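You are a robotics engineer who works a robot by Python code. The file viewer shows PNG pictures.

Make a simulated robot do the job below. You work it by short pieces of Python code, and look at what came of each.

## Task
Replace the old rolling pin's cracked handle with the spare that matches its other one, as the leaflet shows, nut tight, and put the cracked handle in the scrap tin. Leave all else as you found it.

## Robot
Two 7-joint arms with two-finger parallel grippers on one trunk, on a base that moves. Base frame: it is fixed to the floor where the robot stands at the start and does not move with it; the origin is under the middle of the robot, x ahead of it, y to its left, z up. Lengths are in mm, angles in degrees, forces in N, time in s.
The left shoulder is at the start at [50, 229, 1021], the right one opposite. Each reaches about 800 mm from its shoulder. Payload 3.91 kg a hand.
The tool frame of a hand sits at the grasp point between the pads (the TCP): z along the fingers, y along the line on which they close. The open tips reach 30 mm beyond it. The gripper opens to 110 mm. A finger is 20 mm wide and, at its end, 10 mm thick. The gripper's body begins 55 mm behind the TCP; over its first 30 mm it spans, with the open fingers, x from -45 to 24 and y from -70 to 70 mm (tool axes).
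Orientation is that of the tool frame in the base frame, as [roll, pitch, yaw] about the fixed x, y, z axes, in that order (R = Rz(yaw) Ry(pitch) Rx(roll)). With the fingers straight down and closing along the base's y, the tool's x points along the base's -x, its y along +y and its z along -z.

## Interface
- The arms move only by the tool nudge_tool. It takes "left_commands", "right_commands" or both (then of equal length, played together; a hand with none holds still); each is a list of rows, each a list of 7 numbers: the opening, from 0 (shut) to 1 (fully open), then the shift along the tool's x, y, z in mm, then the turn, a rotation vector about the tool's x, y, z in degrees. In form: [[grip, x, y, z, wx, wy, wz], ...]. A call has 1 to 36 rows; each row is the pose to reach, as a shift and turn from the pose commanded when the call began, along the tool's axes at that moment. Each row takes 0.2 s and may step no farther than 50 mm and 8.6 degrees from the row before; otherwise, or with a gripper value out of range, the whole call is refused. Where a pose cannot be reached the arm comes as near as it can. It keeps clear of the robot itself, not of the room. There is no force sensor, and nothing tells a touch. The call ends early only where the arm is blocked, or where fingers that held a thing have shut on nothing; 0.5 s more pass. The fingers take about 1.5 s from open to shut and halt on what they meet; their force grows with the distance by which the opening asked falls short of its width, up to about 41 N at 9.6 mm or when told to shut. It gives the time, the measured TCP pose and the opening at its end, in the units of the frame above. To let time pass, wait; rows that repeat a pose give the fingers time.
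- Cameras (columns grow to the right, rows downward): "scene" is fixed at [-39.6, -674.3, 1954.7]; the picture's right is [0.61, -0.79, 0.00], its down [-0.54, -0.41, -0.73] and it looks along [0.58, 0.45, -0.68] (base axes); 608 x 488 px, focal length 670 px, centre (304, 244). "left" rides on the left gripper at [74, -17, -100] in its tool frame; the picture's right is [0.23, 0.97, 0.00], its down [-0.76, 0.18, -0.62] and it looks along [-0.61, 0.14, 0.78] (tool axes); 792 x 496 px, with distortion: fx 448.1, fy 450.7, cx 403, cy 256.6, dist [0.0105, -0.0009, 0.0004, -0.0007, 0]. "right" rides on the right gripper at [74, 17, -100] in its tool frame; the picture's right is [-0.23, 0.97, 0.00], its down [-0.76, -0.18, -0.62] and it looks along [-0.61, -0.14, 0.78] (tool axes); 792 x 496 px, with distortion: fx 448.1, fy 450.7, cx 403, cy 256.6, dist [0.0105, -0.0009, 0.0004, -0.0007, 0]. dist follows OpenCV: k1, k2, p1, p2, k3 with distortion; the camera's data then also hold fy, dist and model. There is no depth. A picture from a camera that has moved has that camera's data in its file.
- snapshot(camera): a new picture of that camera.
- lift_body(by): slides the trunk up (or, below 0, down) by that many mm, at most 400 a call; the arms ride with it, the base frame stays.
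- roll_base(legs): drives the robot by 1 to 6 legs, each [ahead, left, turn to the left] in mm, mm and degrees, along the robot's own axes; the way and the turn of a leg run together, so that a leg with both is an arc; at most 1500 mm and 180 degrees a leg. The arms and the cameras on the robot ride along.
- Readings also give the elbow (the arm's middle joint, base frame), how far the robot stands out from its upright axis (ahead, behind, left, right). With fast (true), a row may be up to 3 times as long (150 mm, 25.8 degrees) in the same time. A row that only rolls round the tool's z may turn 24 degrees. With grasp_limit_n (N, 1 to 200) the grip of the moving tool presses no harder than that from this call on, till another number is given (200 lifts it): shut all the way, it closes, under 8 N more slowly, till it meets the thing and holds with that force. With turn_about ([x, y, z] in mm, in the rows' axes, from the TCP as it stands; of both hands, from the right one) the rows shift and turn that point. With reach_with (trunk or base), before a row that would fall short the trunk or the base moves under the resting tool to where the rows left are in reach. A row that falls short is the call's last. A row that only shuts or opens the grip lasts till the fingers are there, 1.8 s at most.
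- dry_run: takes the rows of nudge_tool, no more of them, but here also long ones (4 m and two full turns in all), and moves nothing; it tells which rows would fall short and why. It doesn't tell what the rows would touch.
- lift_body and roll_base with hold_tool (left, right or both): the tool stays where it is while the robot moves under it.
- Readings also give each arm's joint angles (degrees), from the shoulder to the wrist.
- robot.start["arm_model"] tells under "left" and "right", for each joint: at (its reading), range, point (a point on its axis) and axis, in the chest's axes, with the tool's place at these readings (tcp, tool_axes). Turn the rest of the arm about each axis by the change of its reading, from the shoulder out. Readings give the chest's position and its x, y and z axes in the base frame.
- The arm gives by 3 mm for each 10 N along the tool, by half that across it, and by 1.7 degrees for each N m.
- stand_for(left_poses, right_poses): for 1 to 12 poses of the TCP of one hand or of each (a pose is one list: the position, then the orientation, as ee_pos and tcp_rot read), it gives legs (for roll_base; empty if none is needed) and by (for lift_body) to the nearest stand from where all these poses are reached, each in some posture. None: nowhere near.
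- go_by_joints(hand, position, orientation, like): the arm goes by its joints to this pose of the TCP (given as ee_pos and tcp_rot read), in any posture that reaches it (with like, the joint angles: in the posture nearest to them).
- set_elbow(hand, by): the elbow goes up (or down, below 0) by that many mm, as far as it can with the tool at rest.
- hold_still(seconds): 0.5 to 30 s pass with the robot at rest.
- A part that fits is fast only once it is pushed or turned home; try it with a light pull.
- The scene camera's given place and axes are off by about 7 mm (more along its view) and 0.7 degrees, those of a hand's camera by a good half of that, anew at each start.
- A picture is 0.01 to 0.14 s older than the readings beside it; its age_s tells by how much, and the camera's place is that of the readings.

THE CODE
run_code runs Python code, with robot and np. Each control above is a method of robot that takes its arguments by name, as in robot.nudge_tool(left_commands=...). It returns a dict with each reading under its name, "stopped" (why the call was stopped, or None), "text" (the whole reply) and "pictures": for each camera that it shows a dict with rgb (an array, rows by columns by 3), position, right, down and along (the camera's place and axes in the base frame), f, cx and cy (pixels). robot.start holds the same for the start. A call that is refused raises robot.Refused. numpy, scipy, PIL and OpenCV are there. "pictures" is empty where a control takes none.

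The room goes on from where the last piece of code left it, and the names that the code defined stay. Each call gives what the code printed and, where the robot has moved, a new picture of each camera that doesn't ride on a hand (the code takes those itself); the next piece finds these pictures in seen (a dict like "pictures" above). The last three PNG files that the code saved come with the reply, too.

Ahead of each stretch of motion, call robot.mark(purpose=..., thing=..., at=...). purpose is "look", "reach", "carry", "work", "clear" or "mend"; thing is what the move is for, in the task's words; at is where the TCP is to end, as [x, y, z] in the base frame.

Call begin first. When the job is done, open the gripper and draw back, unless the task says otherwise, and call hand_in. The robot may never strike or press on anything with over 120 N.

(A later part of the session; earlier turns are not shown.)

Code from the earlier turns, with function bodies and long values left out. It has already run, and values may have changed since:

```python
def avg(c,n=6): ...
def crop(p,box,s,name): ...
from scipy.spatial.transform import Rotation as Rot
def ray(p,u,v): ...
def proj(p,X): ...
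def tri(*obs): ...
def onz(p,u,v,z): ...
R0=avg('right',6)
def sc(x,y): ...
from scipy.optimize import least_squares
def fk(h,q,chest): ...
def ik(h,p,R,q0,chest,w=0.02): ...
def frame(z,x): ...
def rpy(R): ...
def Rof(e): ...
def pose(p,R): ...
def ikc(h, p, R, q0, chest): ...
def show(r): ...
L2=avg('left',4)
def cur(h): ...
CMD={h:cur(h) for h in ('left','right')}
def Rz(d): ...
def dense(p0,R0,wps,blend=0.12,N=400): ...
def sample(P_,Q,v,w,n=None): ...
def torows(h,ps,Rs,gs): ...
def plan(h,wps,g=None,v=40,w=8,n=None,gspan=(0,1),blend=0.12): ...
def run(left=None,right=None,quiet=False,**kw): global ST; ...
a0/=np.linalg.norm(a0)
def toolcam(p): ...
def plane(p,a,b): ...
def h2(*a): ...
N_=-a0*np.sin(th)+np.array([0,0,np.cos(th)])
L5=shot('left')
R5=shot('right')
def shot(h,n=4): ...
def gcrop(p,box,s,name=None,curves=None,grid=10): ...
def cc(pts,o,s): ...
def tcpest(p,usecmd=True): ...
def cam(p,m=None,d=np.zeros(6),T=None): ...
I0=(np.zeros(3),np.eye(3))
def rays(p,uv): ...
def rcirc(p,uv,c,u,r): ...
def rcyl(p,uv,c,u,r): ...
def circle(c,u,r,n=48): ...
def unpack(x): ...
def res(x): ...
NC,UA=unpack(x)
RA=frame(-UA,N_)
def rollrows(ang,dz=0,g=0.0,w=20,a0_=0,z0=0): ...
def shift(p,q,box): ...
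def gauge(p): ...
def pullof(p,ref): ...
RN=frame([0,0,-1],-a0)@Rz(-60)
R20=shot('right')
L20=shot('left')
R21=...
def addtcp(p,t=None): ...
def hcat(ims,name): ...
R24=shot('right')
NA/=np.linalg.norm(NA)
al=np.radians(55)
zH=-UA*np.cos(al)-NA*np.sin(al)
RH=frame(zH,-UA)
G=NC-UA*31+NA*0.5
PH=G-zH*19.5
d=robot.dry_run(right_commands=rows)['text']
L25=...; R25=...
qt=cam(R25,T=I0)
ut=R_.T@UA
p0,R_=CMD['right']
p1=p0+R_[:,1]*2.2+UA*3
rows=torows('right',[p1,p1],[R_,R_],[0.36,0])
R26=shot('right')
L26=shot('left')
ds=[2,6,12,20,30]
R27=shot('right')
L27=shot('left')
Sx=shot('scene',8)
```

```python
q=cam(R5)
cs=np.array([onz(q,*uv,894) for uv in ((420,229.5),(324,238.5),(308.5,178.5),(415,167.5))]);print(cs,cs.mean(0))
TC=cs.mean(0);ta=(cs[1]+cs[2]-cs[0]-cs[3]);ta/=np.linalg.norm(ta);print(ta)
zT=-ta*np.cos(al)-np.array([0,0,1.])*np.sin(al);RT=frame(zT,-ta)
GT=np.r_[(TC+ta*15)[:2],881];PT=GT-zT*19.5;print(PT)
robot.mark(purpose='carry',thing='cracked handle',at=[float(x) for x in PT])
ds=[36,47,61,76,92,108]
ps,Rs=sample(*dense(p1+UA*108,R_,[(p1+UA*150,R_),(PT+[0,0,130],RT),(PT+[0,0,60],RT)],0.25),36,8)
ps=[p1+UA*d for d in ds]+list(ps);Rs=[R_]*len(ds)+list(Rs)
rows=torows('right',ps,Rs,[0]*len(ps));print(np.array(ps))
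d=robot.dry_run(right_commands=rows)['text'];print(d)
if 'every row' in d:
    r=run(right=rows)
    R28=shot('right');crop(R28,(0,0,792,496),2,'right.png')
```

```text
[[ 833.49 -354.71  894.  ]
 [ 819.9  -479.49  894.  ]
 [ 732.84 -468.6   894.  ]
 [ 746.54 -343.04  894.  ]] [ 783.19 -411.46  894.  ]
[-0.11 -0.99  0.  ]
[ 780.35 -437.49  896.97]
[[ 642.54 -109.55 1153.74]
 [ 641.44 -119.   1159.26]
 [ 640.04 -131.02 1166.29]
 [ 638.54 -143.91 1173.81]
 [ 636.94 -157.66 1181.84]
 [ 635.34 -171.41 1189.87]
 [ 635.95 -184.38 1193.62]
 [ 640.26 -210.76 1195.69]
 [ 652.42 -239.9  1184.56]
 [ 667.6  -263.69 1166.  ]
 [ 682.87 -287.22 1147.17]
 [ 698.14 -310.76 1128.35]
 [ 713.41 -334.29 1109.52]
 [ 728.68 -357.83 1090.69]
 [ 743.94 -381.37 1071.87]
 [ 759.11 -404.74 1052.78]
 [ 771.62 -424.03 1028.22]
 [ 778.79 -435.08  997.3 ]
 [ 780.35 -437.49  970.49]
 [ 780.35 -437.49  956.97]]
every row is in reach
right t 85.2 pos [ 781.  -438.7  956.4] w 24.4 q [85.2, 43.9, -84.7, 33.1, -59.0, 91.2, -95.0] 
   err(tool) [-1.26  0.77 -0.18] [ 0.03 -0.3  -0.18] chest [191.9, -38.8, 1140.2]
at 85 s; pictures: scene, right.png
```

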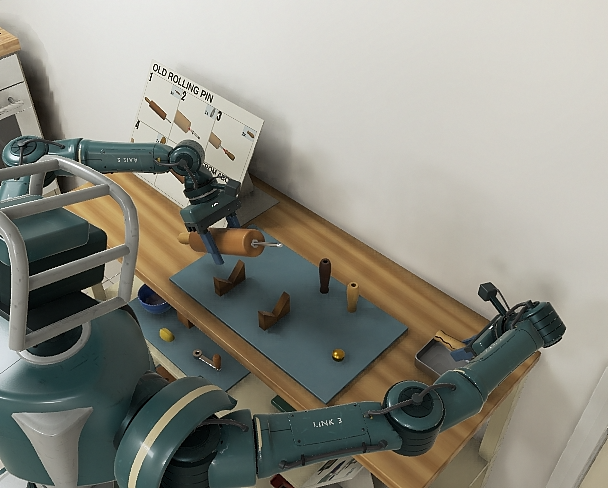

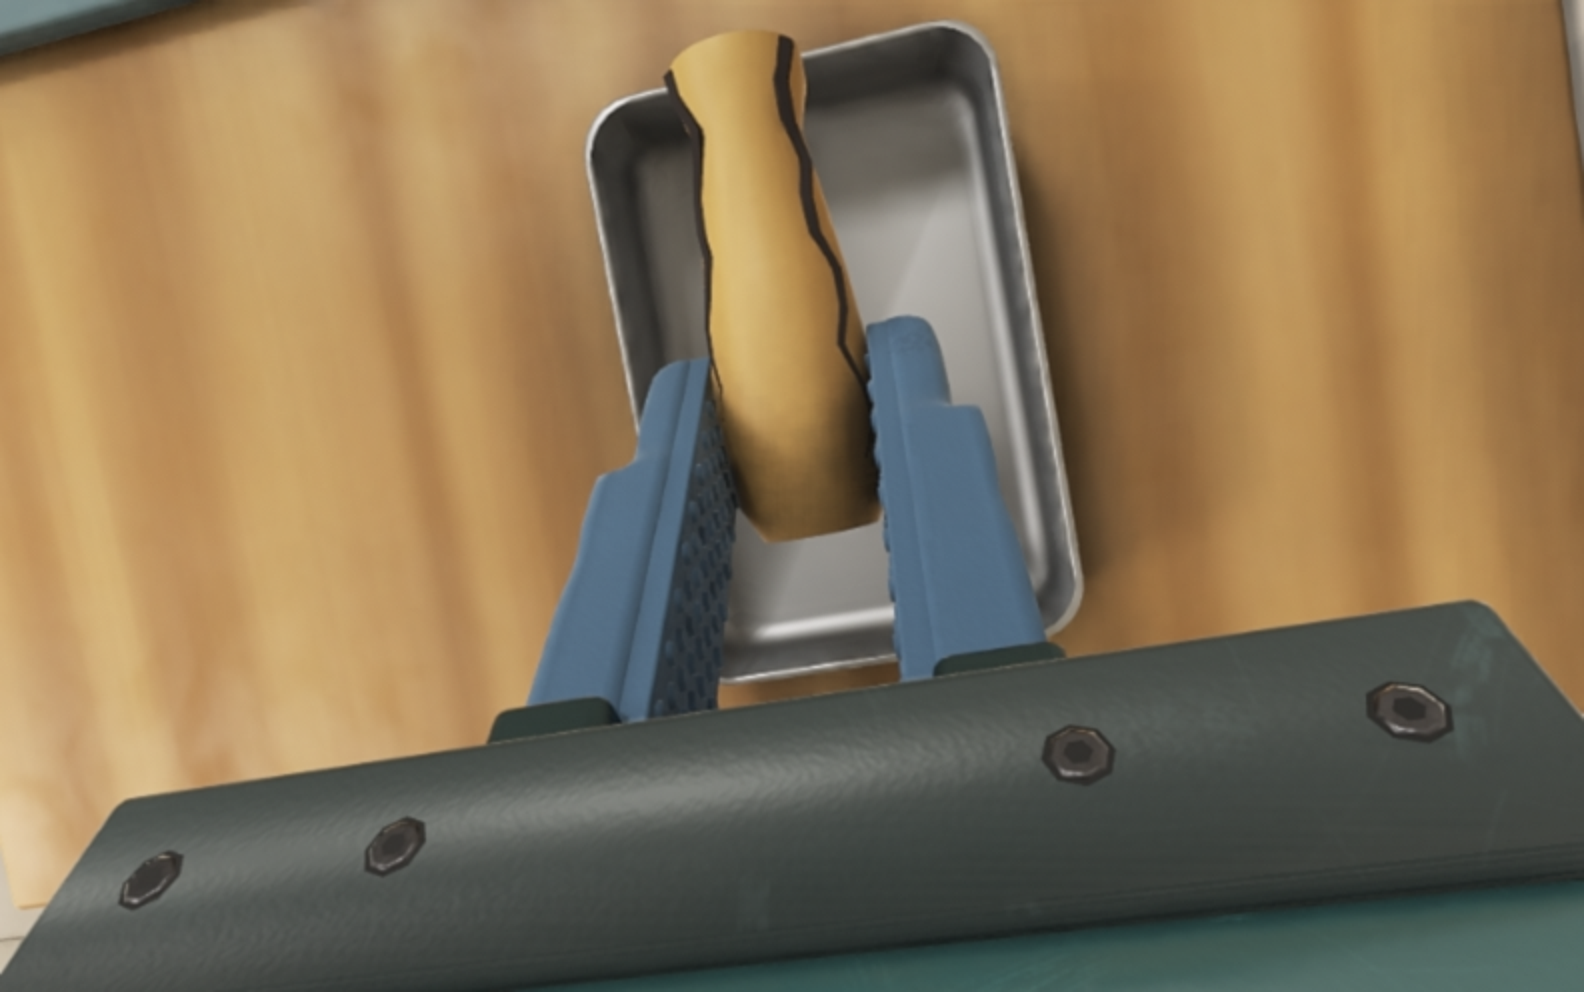

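```python
q=cam(R28)
for z in (888,894,900): print(z,[onz(q,*h2(*uv),z) for uv in ((575,110),(985,8),(1090,630),(735,683))],[onz(cam(R5),*uv,z)[0].round(1) for uv in ((415,167.5),(420,229.5))])
print('table corner',tri((q,*h2(18,908)),(cam(R0),235,190)))
rows=plan('right',[(PT+[0,2,0],RT)],v=16);print(robot.dry_run(right_commands=rows)['text'])
S28=shot('scene',8);gcrop(S28,(225,215,305,270),12,'a.png');gcrop(S28,(400,270,580,410),6,'b.png')
# spare
print('spare top',onz(cam(R25),658.5,143.7,944),'foot',onz(cam(R25),619,113,873),onz(cam(R21),*h2(1403,525),873))
```

```text
888 [array([ 747.29, -344.16,  888.  ]), array([ 836.02, -353.87,  888.  ]), array([ 822.38, -482.97,  888.  ]), array([ 744.6 , -474.37,  888.  ])] [np.float64(749.6), np.float64(837.7)]
894 [array([ 748.89, -346.97,  894.  ]), array([ 834.89, -356.38,  894.  ]), array([ 821.67, -481.5 ,  894.  ]), array([ 746.29, -473.16,  894.  ])] [np.float64(746.5), np.float64(833.5)]
900 [array([ 750.5 , -349.78,  900.  ]), array([ 833.75, -358.89,  900.  ]), array([ 820.96, -480.02,  900.  ]), array([ 747.98, -471.95,  900.  ])] [np.float64(743.5), np.float64(829.3)]
table corner (array([ 500.88, -486.81,  848.34]), [5.0, 5.0])
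every row is in reach
spare top [ 791.61 -165.72  944.  ] foot [ 791.93 -166.06  873.  ] [ 789.42 -171.07  873.  ]
at 85 s; pictures: scene, a.png, b.png
```

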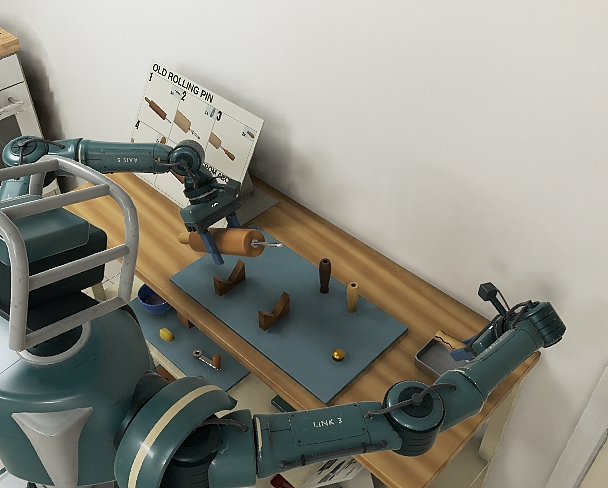

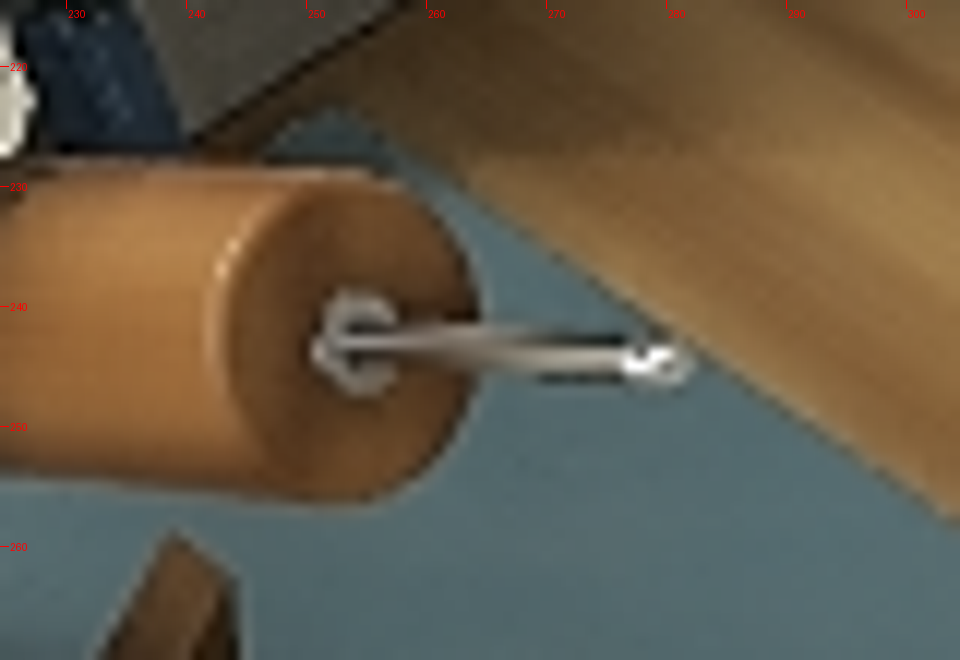

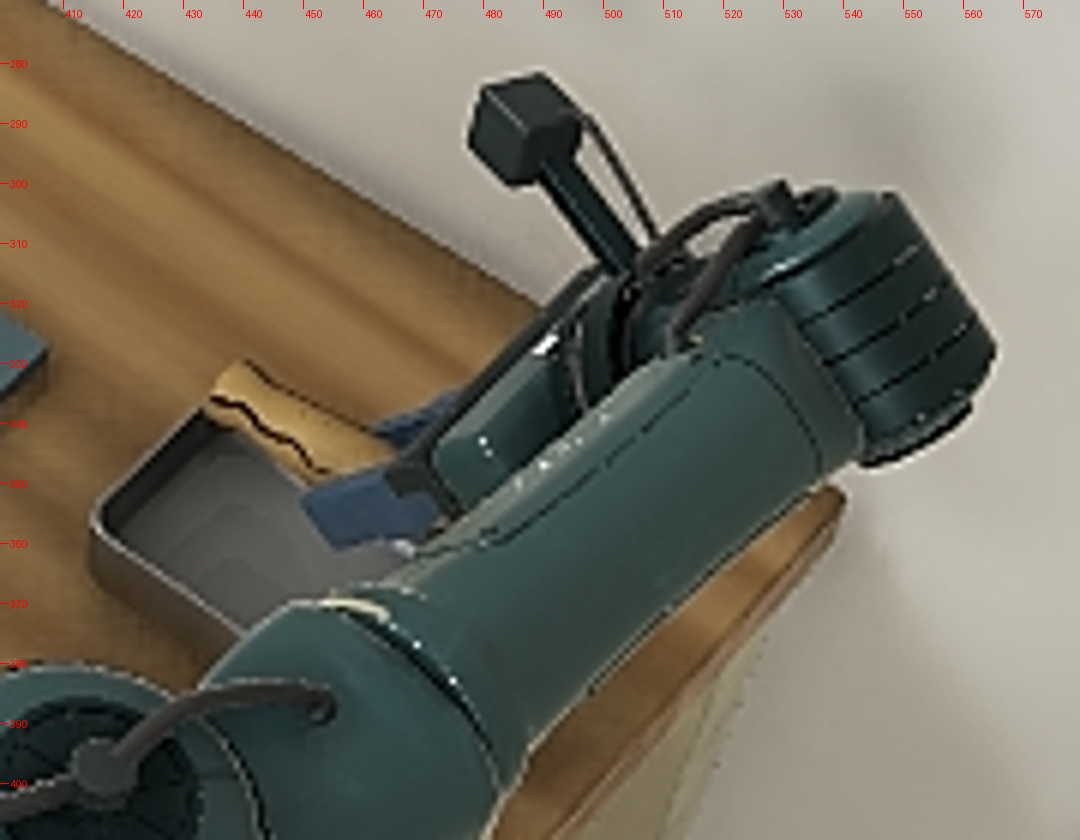

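```python
PT2=PT+[1.5,-1,0.5]
rows=plan('right',[(PT2,RT)],v=16)
r=run(right=rows)
robot.mark(purpose='clear',thing='cracked handle',at=[float(x) for x in PT2+[0,0,70]])
r=run(right=[[0.36,0,0,0,0,0,0]])
R29=shot('right');crop(R29,(0,0,792,496),1,'a.png')
RS=frame([0,0,-1],-a0);SP=np.array([790.5,-168.5,944])
rows=plan('right',[(PT2+[0,0,80],RT),(SP+[-3,-90,62],RS),(SP+[0,0,52],RS)],g=0.48,gspan=(.4,1),v=36,blend=0.22)
d=robot.dry_run(right_commands=rows)['text'];print(d,len(rows))
if 'every row' in d:
    robot.mark(purpose='reach',thing='matching spare handle',at=[float(x) for x in SP+[0,0,-5]])
    r=run(right=rows)
    R30=shot('right');q=cam(R30)
    gcrop(R30,(290,60,520,290),5,'b.png',[(proj(q,circle(SP,[0,0,1],5.2,24)),'red'),(proj(q,circle(SP-[0,0,75],[0,0,1],10.5,24)),'lime')],grid=20)
```

```text
right t 86.8 pos [ 781.3 -437.6  896.9] w 24.4 q [79.2, 40.2, -83.9, 26.2, -58.5, 88.1, -101.2] 
   err(tool) [ 0.35 -0.65  0.94] [ 0.03 -0.3  -0.18] chest [191.9, -38.8, 1140.2]
right t 87.3 pos [ 781.7 -437.7  896.5] w 39.5 q [79.2, 39.1, -83.9, 23.8, -58.3, 89.1, -102.1] 
   err(tool) [ 0.07 -0.24  1.24] [0.3  0.1  0.15] chest [191.8, -38.9, 1140.2]
every row is in reach 12
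right t 90.3 pos [ 790.7 -168.4  995. ] w 52.5 q [98.7, 16.3, -98.7, 55.1, -79.8, 90.0, -45.6] 
   err(tool) [0.12 0.19 1.  ] [ 0.1  -0.4  -0.11] chest [191.9, -38.9, 1140.3]
at 90 s; pictures: scene, a.png, b.png
```

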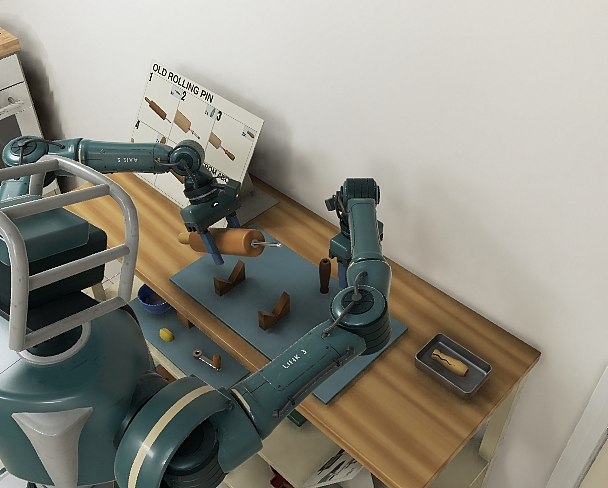

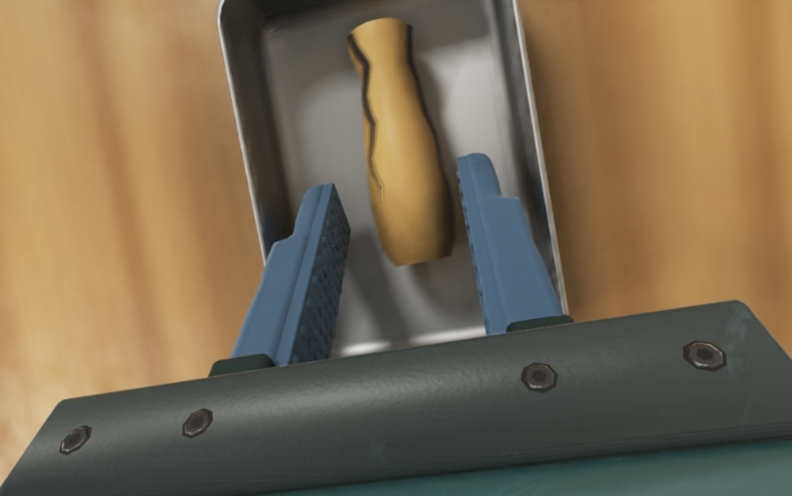

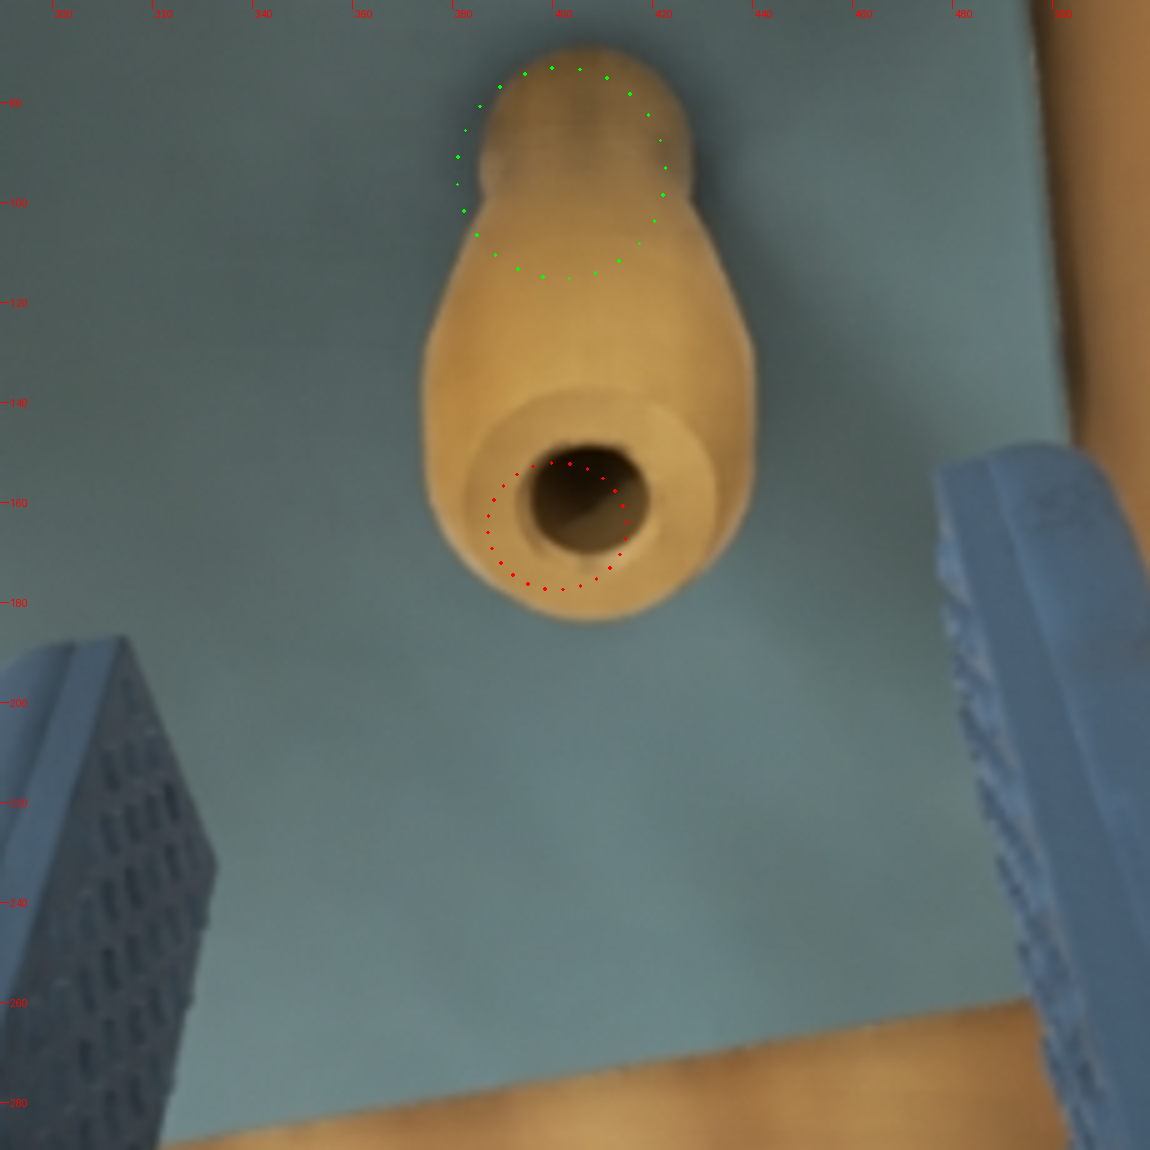

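```python
t,R=tcpest(R30);X=onz(cam(R30),407.5,159.5,944);print(X,t,onz(cam(R30),406.8,90.5,870.5))
dxy=(X-t)[:2]
PS=np.r_[CMD['right'][0][:2]+dxy,942.5];print(PS)
rows=plan('right',[(PS,RS)],g=0.33,v=18,gspan=(.3,1))
r=run(right=rows)
R31=shot('right');qt=cam(R31,T=I0)
gcrop(R31,(290,60,520,320),4,'a.png',[(proj(qt,circle(np.array([0,0,-2.]),[0,0,1],4.45,24)),'red'),(proj(qt,circle(np.array([0,0,73.]),[0,0,1],10.5,24)),'lime')],grid=20)
```

```text
[ 793.53 -167.18  944.  ] [ 790.33 -168.38  995.4 ] [ 793.74 -166.86  870.5 ]
[ 793.7 -167.3  942.5]
right t 91.6 pos [ 793.9 -167.1  942.8] w 36.3 q [93.7, 15.9, -100.0, 54.3, -81.9, 84.9, -45.9] 
   err(tool) [ 0.22  0.18 -0.3 ] [ 0.   -0.1   0.09] chest [191.9, -38.8, 1140.3]
at 92 s; pictures: scene, a.png
```

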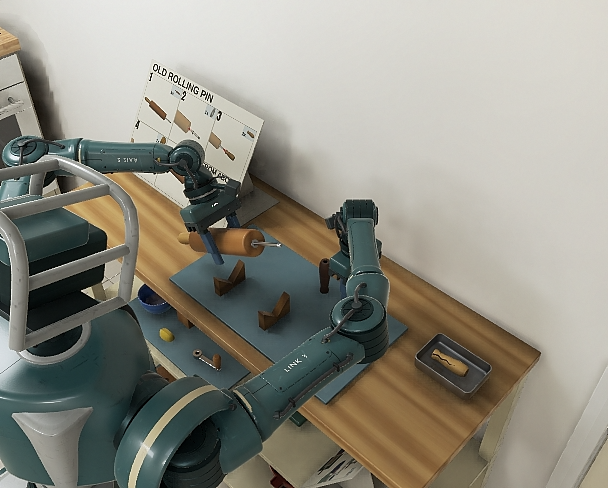

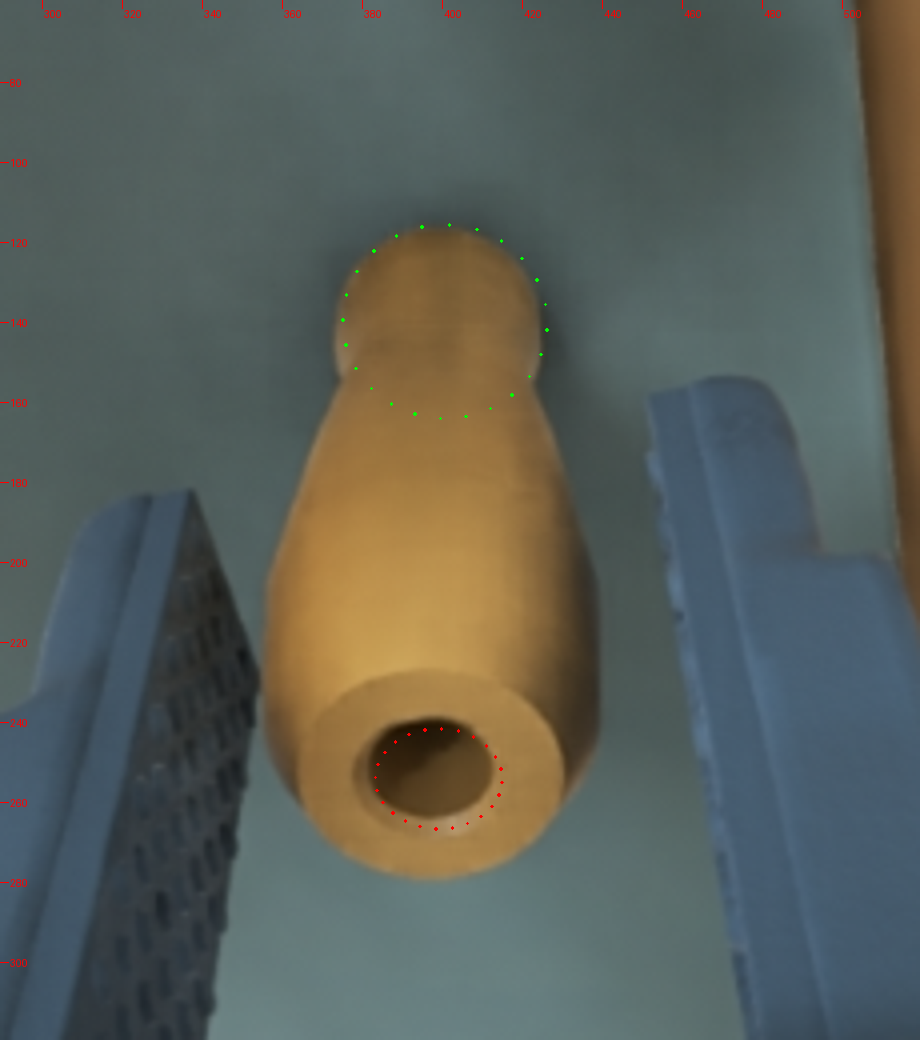

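```python
r=run(right=[[0,0,-0.3,0,0,0,0]])
R32=shot('right')
TIP=NC-UA*3+NA*1.2
PI=TIP+UA*(73.5+42)
rows=plan('right',[(PS+[0,-5,105],RS),(PI+UA*18,RA),(PI,RA)],v=34,w=8,blend=0.2)
d=robot.dry_run(right_commands=rows)['text'];print(d,len(rows))
if 'every row' in d and 22<r['right_width']<27:
    robot.mark(purpose='carry',thing='matching spare handle',at=[float(x) for x in TIP-UA*9])
    r=run(right=rows)
    R33=shot('right',6);q=cam(R33);qt=cam(R33,T=I0);L33=shot('left');print(gauge(L33))
    print(shift(R32,R33,(360,220,435,285)))
    gcrop(R33,(320,0,480,290),4,'a.png',[(proj(q,circle(TIP,UA,4,16)),'red'),(proj(q,circle(NC-UA*91.2,UA,26.84)),'lime'),(proj(qt,circle(np.array([0,0,73.]),[0,0,1],10.5,24)),'cyan')],grid=20)
    gcrop(R33,(350,0,450,130),10,'b.png',grid=10)
```

```text
right t 92.4 pos [ 794.1 -167.   942.8] w 24.4 q [93.7, 15.8, -100.0, 54.2, -82.0, 84.9, -45.9] 
   err(tool) [ 0.34  0.67 -0.3 ] [-0.   -0.2  -0.01] chest [191.8, -38.9, 1140.3]
every row is in reach 13
right t 95.4 pos [ 629.7 -196.5 1186. ] w 24.4 q [96.2, 63.2, -71.5, 104.5, -43.2, 64.8, -40.8] 
   err(tool) [-0.9  -0.55  1.13] [-0.12  0.12 -0.06] chest [191.3, -39.8, 1141.5]
(array([-1.99,  6.21,  0.99]), array([-0.16,  1.96,  0.99]), array([ 0.02, -0.85,  1.  ]))
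[-0.52 -0.72  0.71]
at 95 s; pictures: scene, a.png, b.png
```

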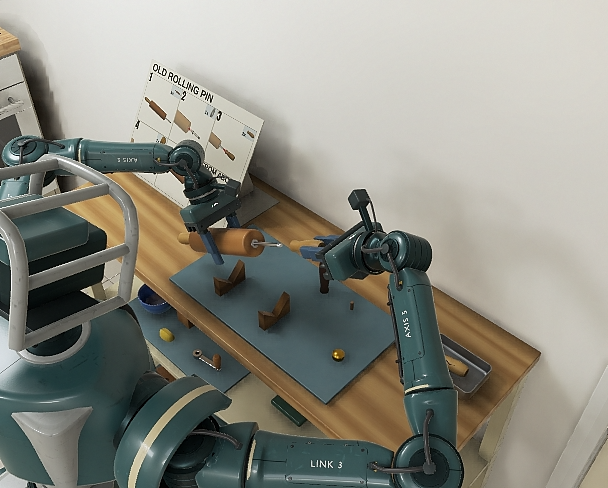

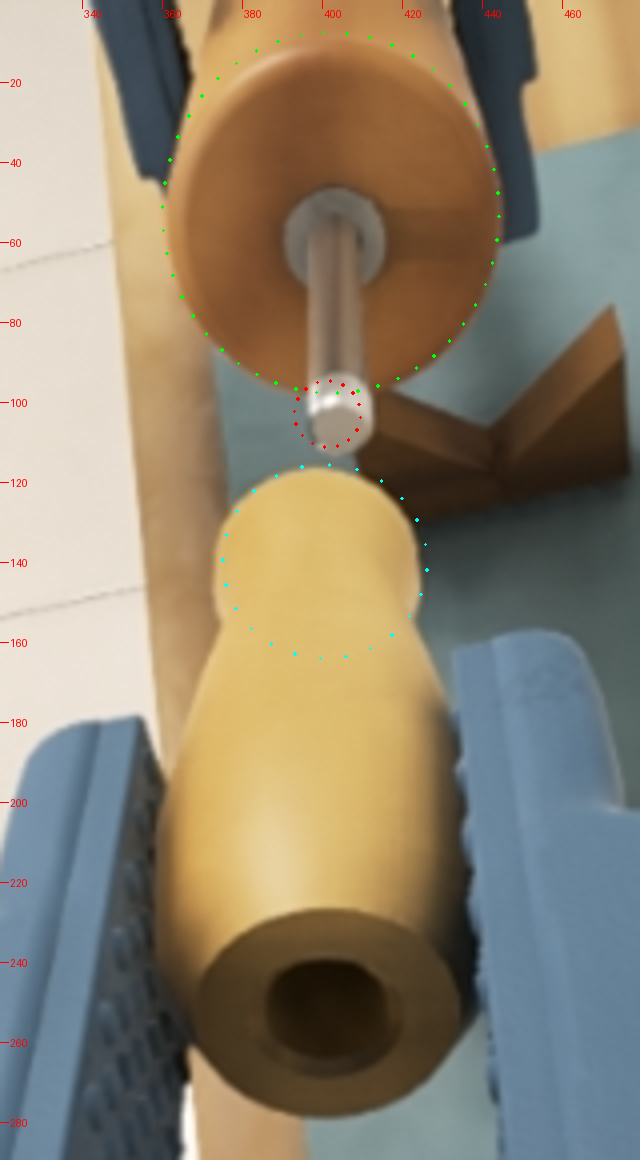

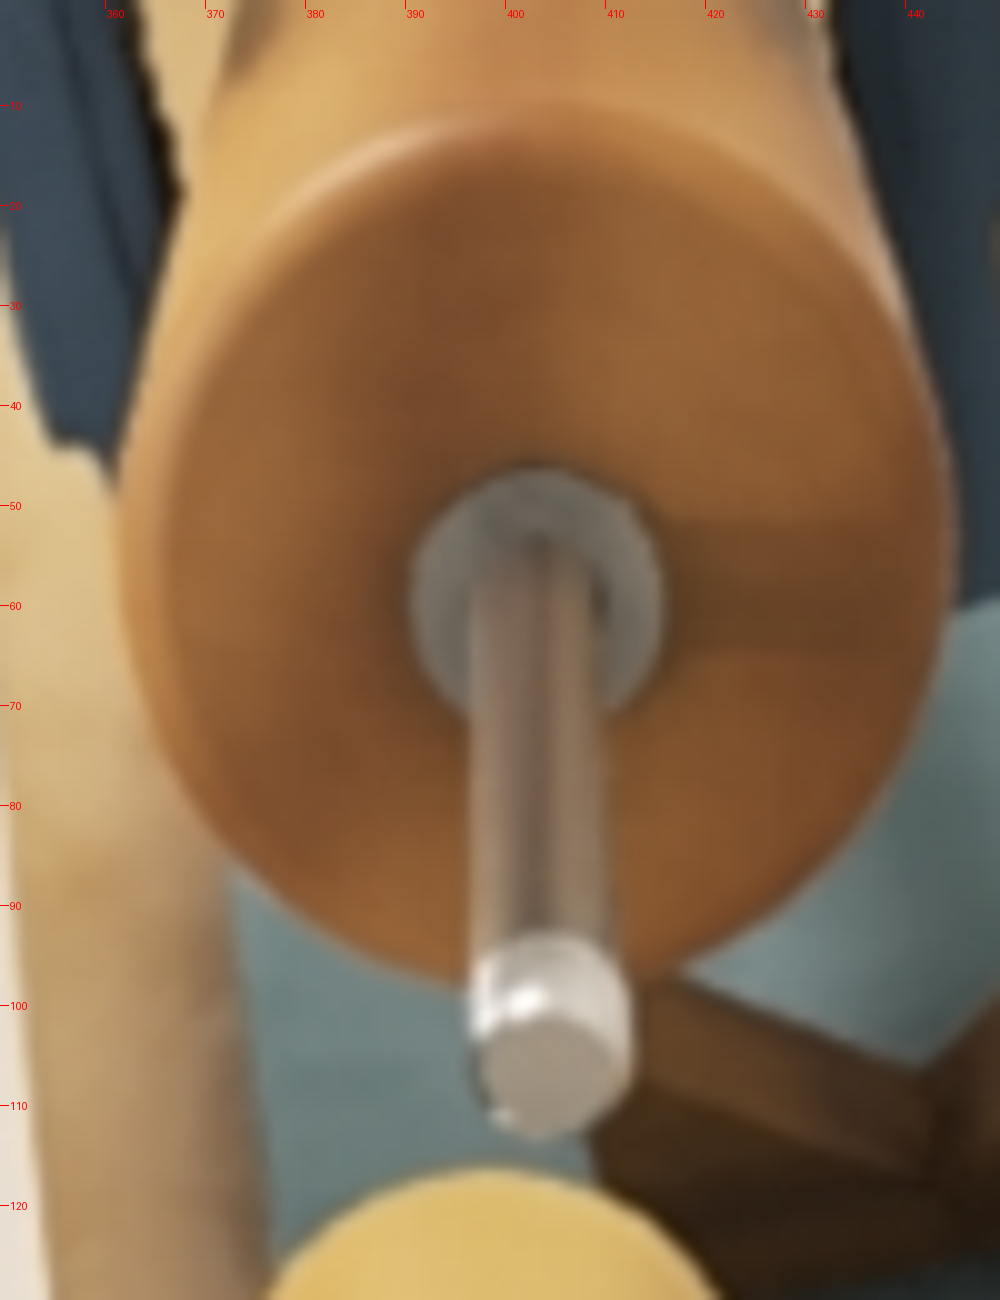

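```python
o1=(cam(R20),399.5,141.2);o2=(cam(R25),421.7,298.3);o3=(cam(R33),404.3,107.0);o4=(cam(R26),412.3,288.5)
def loc(X): return np.array([(X-NC)@NA,(X-NC)@RA[:,1],(X-NC)@UA])
for os_ in ((o1,o2,o3,o4),(o2,o3),(o4,o3),(o1,o3),(o1,o2)):
    X,e=tri(*os_);print(loc(X),e)
t,R=tcpest(R33);X,_=tri(o1,o2,o3,o4);zt=(R.T@(X-t))[2];print('tip tool',R.T@(X-t))
qt=cam(R33,T=I0)
tip=onz(qt,404.3,107.0,zt);wa=onz(qt,403.2,59.4,zt+82.5);print(tip,wa)
def fitc(p,uv,z,r=None):
    f=lambda x: rcirc(p,uv,np.array([x[0],x[1],z]),np.array([0,0,1.]),x[2] if r is None else r)
    s=least_squares(f,[0,0,8]);return s.x,np.abs(s.fun).max().round(2)
fr=cc([(214,570),(228,520),(262,484),(318,467),(372,483),(408,522),(421,572)],(320,0),4)
bk=cc([(195,1010),(232,940),(328,908),(425,942),(460,1010),(422,1085),(328,1117),(232,1085)],(320,0),4)
for z in (72,73.5): print('front',z,fitc(qt,fr,z),'back',fitc(qt,bk,z-75))
fr=cc([(335,335),(348,280),(385,242),(438,227),(492,242),(528,280),(542,335)],(290,60),4)
bk=cc([(298,772),(335,700),(432,669),(528,702),(565,772),(528,846),(432,880),(335,846)],(290,60),4)
for z in (72,73.5): print('R31 front',z,fitc(qt,fr,z),'back',fitc(qt,bk,z-75))
```

```text
[-0.67  1.24 -2.88] [0.5, 0.2, 0.3, 0.2]
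[-0.92  0.97 -2.93] [0.0, 0.0]
[-0.97  1.14 -3.01] [0.2, 0.2]
[-0.5   1.09 -1.65] [0.0, 0.0]
[-0.42  1.33 -2.89] [0.3, 0.3]
tip tool [ -1.61   1.39 115.02]
[ -1.85   1.12 115.02] [ -2.01   0.43 197.52]
front 72 (array([ 0.13, -0.71, 10.54]), np.float64(0.33)) back (array([0.86, 0.81, 9.17]), np.float64(0.16))
front 73.5 (array([-0.52, -0.88, 10.63]), np.float64(0.33)) back (array([-0.29,  0.54,  9.31]), np.float64(0.16))
R31 front 72 (array([ 0.11, -0.64, 10.58]), np.float64(0.31)) back (array([ 0.97, -0.31,  9.25]), np.float64(0.26))
R31 front 73.5 (array([-0.55, -0.81, 10.67]), np.float64(0.31)) back (array([-0.18, -0.6 ,  9.39]), np.float64(0.26))
at 95 s; pictures: none, as the robot has not moved
```

```python
p0,R_=CMD['right'];RI=R_@Rot.from_euler('x',-0.6,degrees=True).as_matrix()
UI=R_@np.array([-0.16,-0.5,82.5]);UI/=np.linalg.norm(UI)   # direction of insertion
P_touch=p0+R_@np.array([-1.3,1.2,115-73.3])
r=run(right=plan('right',[(P_touch-UI*6,RI)],v=12))
R34=shot('right',6);L34=shot('left');print(gauge(L34))
gcrop(R34,(350,20,450,160),9,'b.png',grid=10)
S34=shot('scene',8);gcrop(S34,(235,215,325,270),12,'a.png')
```

```text
right t 96.8 pos [ 634.9 -166.9 1168.3] w 24.4 q [94.7, 60.0, -73.0, 106.5, -46.9, 59.7, -38.4] 
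   err(tool) [ 0.13 -0.05  0.27] [ 0.25 -0.08  0.19] chest [191.5, -39.8, 1141.4]
(array([-1.79,  6.01,  0.99]), array([-0.13,  1.95,  0.99]), array([-0.  , -0.81,  1.  ]))
at 97 s; pictures: scene, b.png, a.png
```

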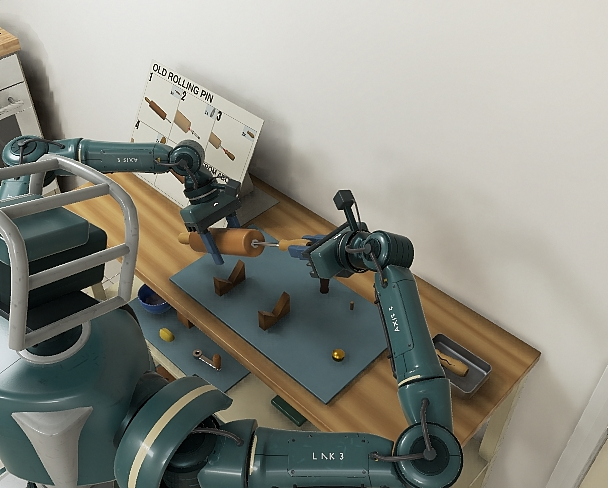

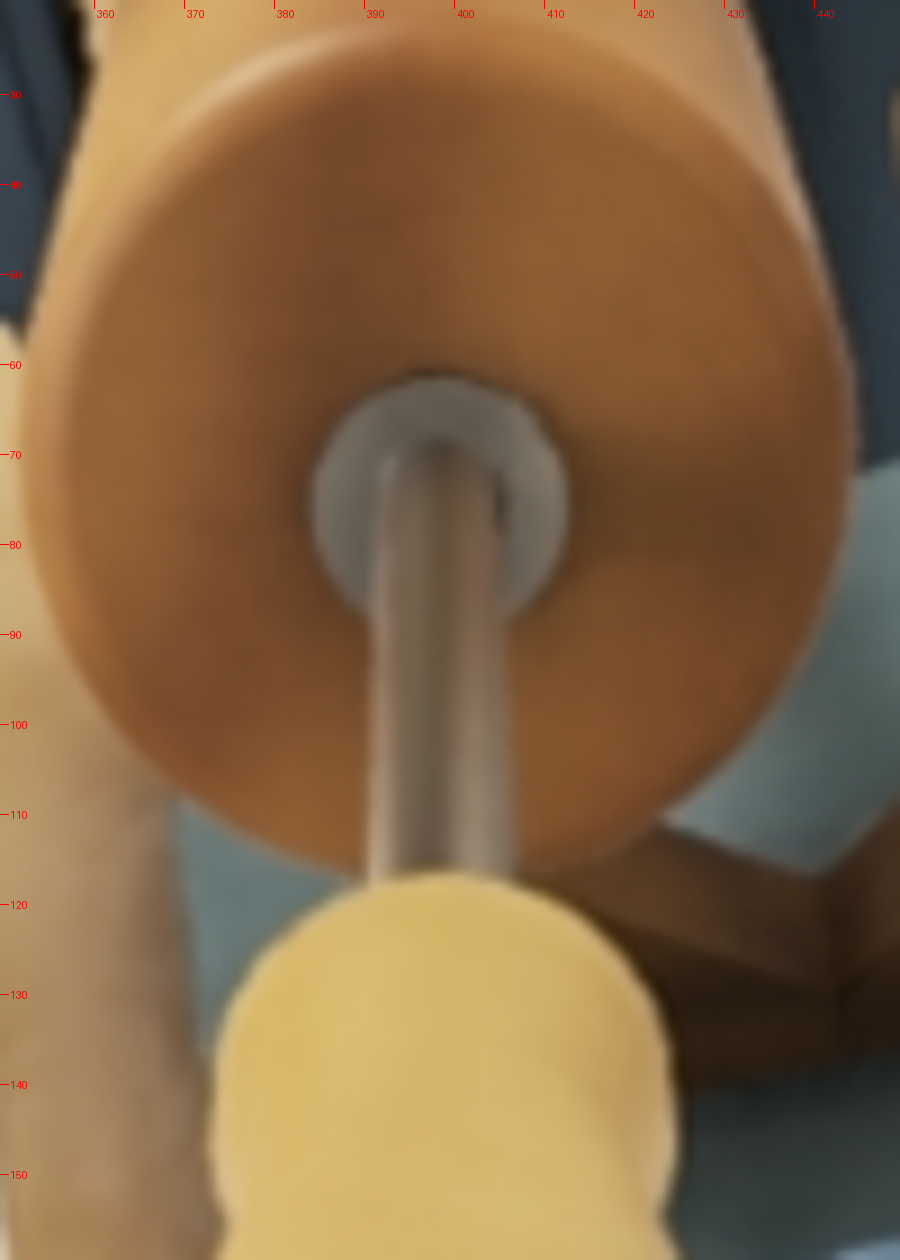

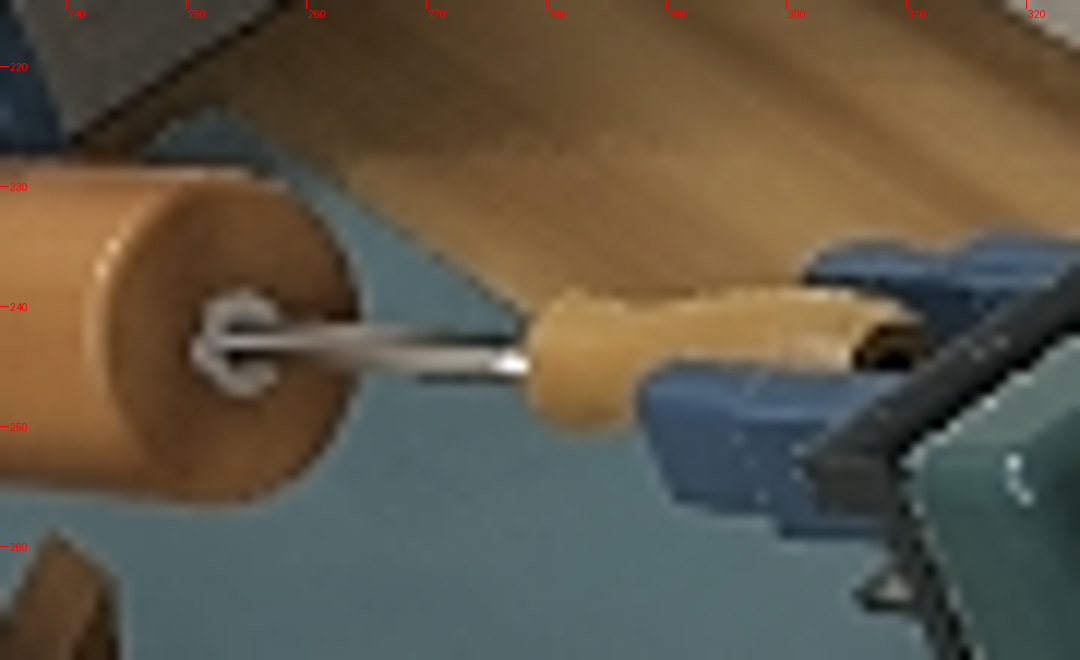

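```python
ds=[-3,0,2.5,5,8]
r=run(right=torows('right',[P_touch+UI*d for d in ds],[RI]*len(ds),[0]*len(ds)))
R35=shot('right',6);L35=shot('left');print(gauge(L35))
print('handle back',shift(R34,R35,(360,220,435,285)),'washer',shift(R34,R35,(378,55,418,85)))
qt=cam(R34,T=I0);print('expected',proj(qt,[0,0,147.8])-proj(qt,[0,0,161.8]))
gcrop(R35,(320,0,480,290),4,'a.png',grid=20)
```

```text
right t 98.1 pos [ 636.  -154.6 1160.8] w 24.4 q [94.2, 58.7, -73.6, 107.2, -48.3, 57.7, -37.4] 
   err(tool) [-0.14 -0.3   0.71] [ 0.15 -0.08  0.19] chest [191.4, -39.9, 1141.4]
(array([-1.88,  6.22,  0.99]), array([-0.21,  2.  ,  0.99]), array([-0.01, -0.81,  1.  ]))
handle back [-0.09  0.07  0.99] washer [0.78 7.45 0.93]
expected [[-0.1   8.02]]
at 98 s; pictures: scene, a.png
```

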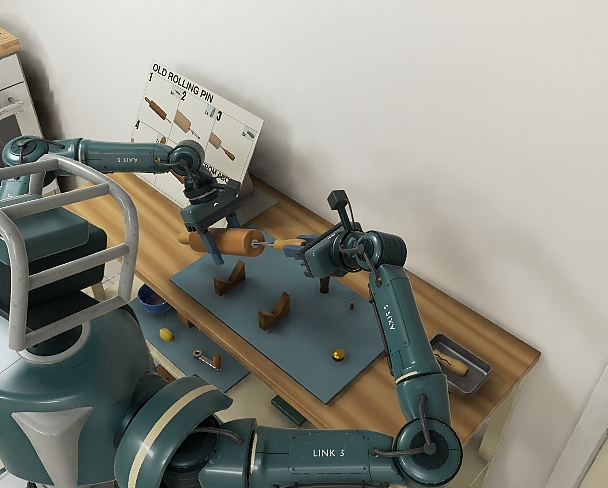

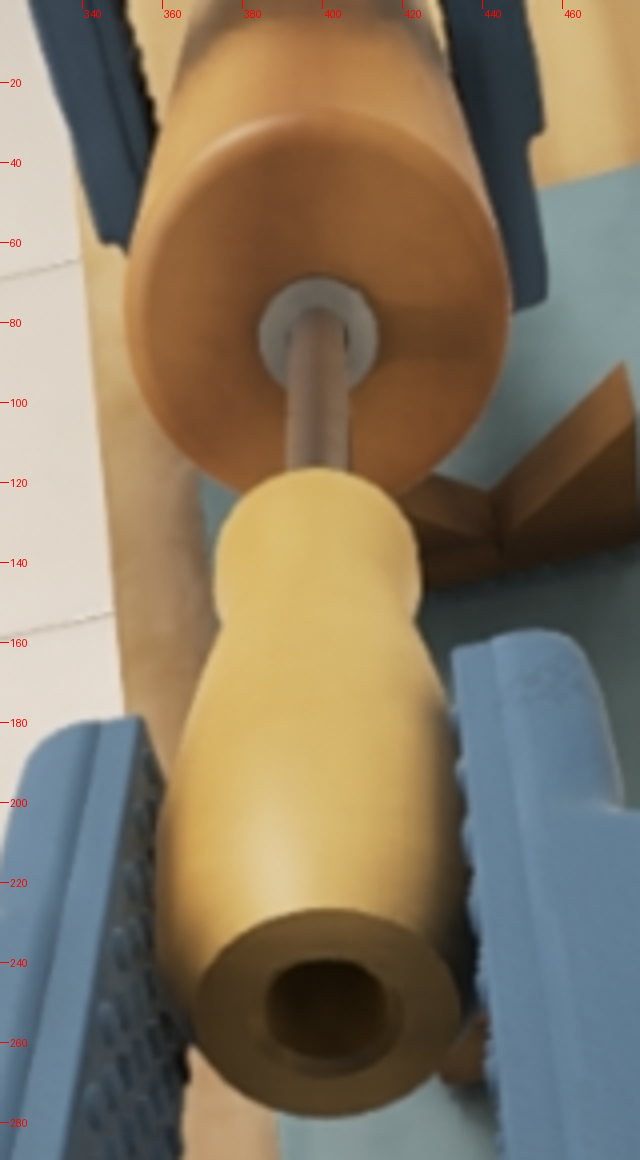

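```python
robot.mark(purpose='work',thing='matching spare handle',at=[float(x) for x in P_touch+UI*85])
ds=[12,19,28,38,48,58,67,74,79,82.5,85]
r=run(right=torows('right',[P_touch+UI*d for d in ds],[RI]*len(ds),[0]*len(ds)))
R36=shot('right',6);L36=shot('left');print(gauge(L36),shift(L35,L36,(295,2,316,22)),shift(L35,L36,(560,200,700,300)))
print('handle back',shift(R34,R36,(360,268,435,285)))
gcrop(R36,(320,20,480,300),4,'a.png',grid=20)
S36=shot('scene',8);gcrop(S36,(225,215,315,270),12,'b.png')
hcat([gcrop(p,(285,0,335,35),8) for p in (L5,L20,L35,L36)],'c.png')
```

```text
right t 100.6 pos [ 643.8  -89.5 1122.3] w 24.4 q [91.7, 50.2, -77.8, 108.7, -57.0, 48.1, -31.8] 
   err(tool) [-0.39  0.4  -0.25] [0.05 0.02 0.19] chest [191.4, -39.8, 1141.4]
(array([-1.55,  4.5 ,  0.99]), array([-0.09,  1.36,  1.  ]), array([ 0.04, -0.84,  1.  ])) [ 0.4  -1.75  0.99] [ 0.09 -0.62  1.  ]
handle back [0.18 0.17 0.95]
at 101 s; pictures: scene, a.png, b.png, c.png
```

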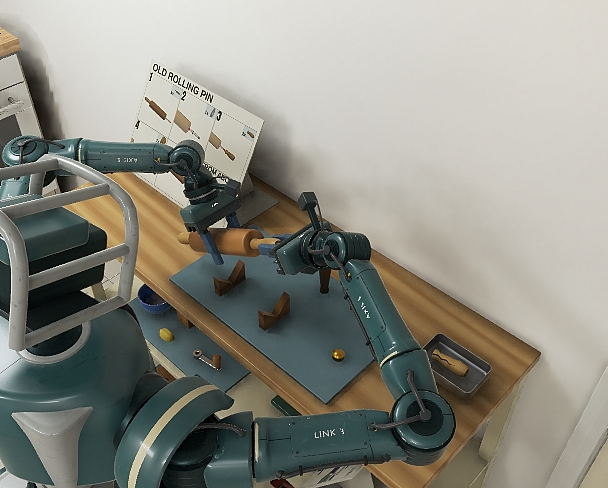

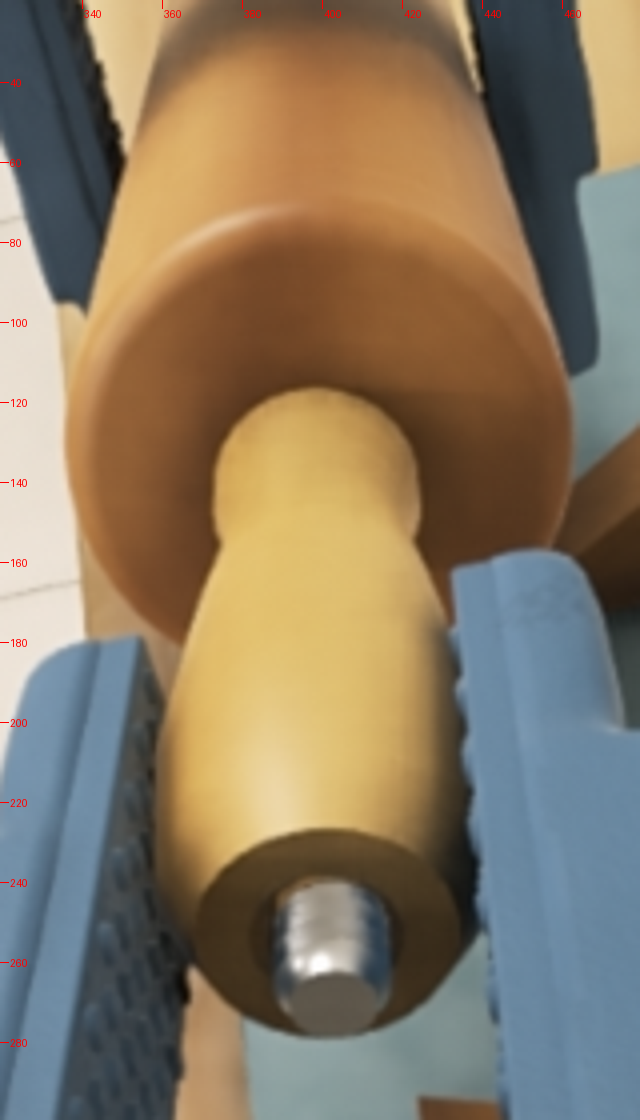

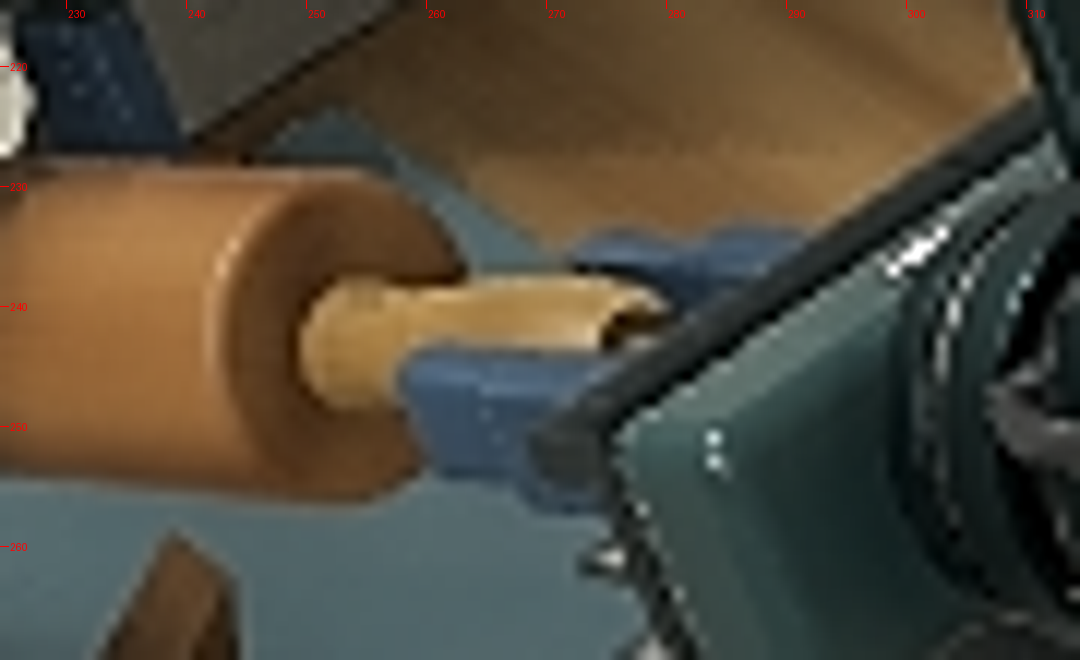

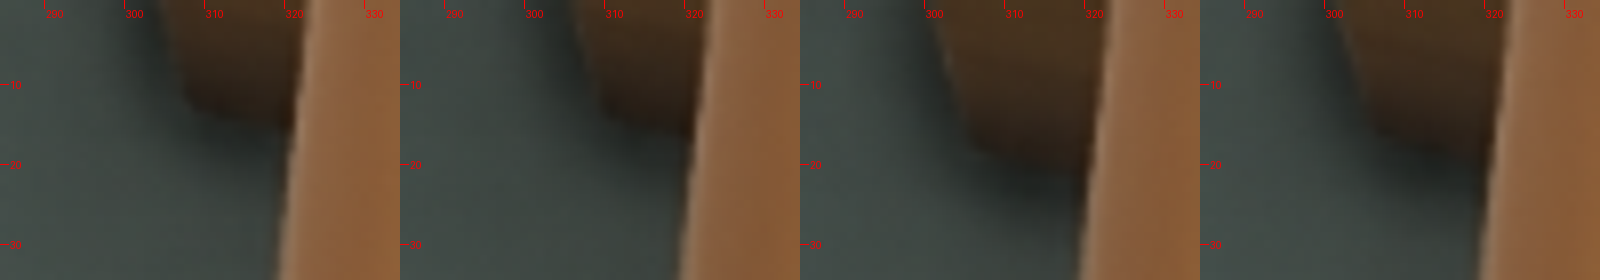

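```python
ds=[87,89]
r=run(right=torows('right',[P_touch+UI*d for d in ds],[RI]*len(ds),[0]*len(ds)))
R37=shot('right',6);L37=shot('left');print(shift(L35,L37,(295,2,316,22)),shift(L35,L37,(560,200,700,300)))
print('tip',shift(R36,R37,(386,250,420,280)),'back',shift(R36,R37,(360,215,440,238)),'barrel',shift(R36,R37,(340,60,460,110)))
gcrop(R37,(320,20,480,300),3,'a.png',grid=20)
print('nut on mat',onz(cam(R24),404.5,207.5,878.8),onz(cam(R27),478.5,176.5,879))
```

```text
right t 101.2 pos [ 643.7  -89.3 1121.8] w 24.4 q [91.7, 49.9, -77.9, 108.5, -57.2, 48.1, -31.7] 
   err(tool) [-0.72  0.34 -3.84] [-0.04 -0.08  0.24] chest [191.3, -39.9, 1141.4]
[ 1.29 -4.96  0.98] [ 0.29 -1.    1.  ]
tip [0.11 0.07 1.  ] back [0.02 0.   1.  ] barrel [-0.04  0.    1.  ]
nut on mat [ 668.81 -218.66  878.8 ] [ 671.25 -217.54  879.  ]
at 101 s; pictures: scene, a.png
```

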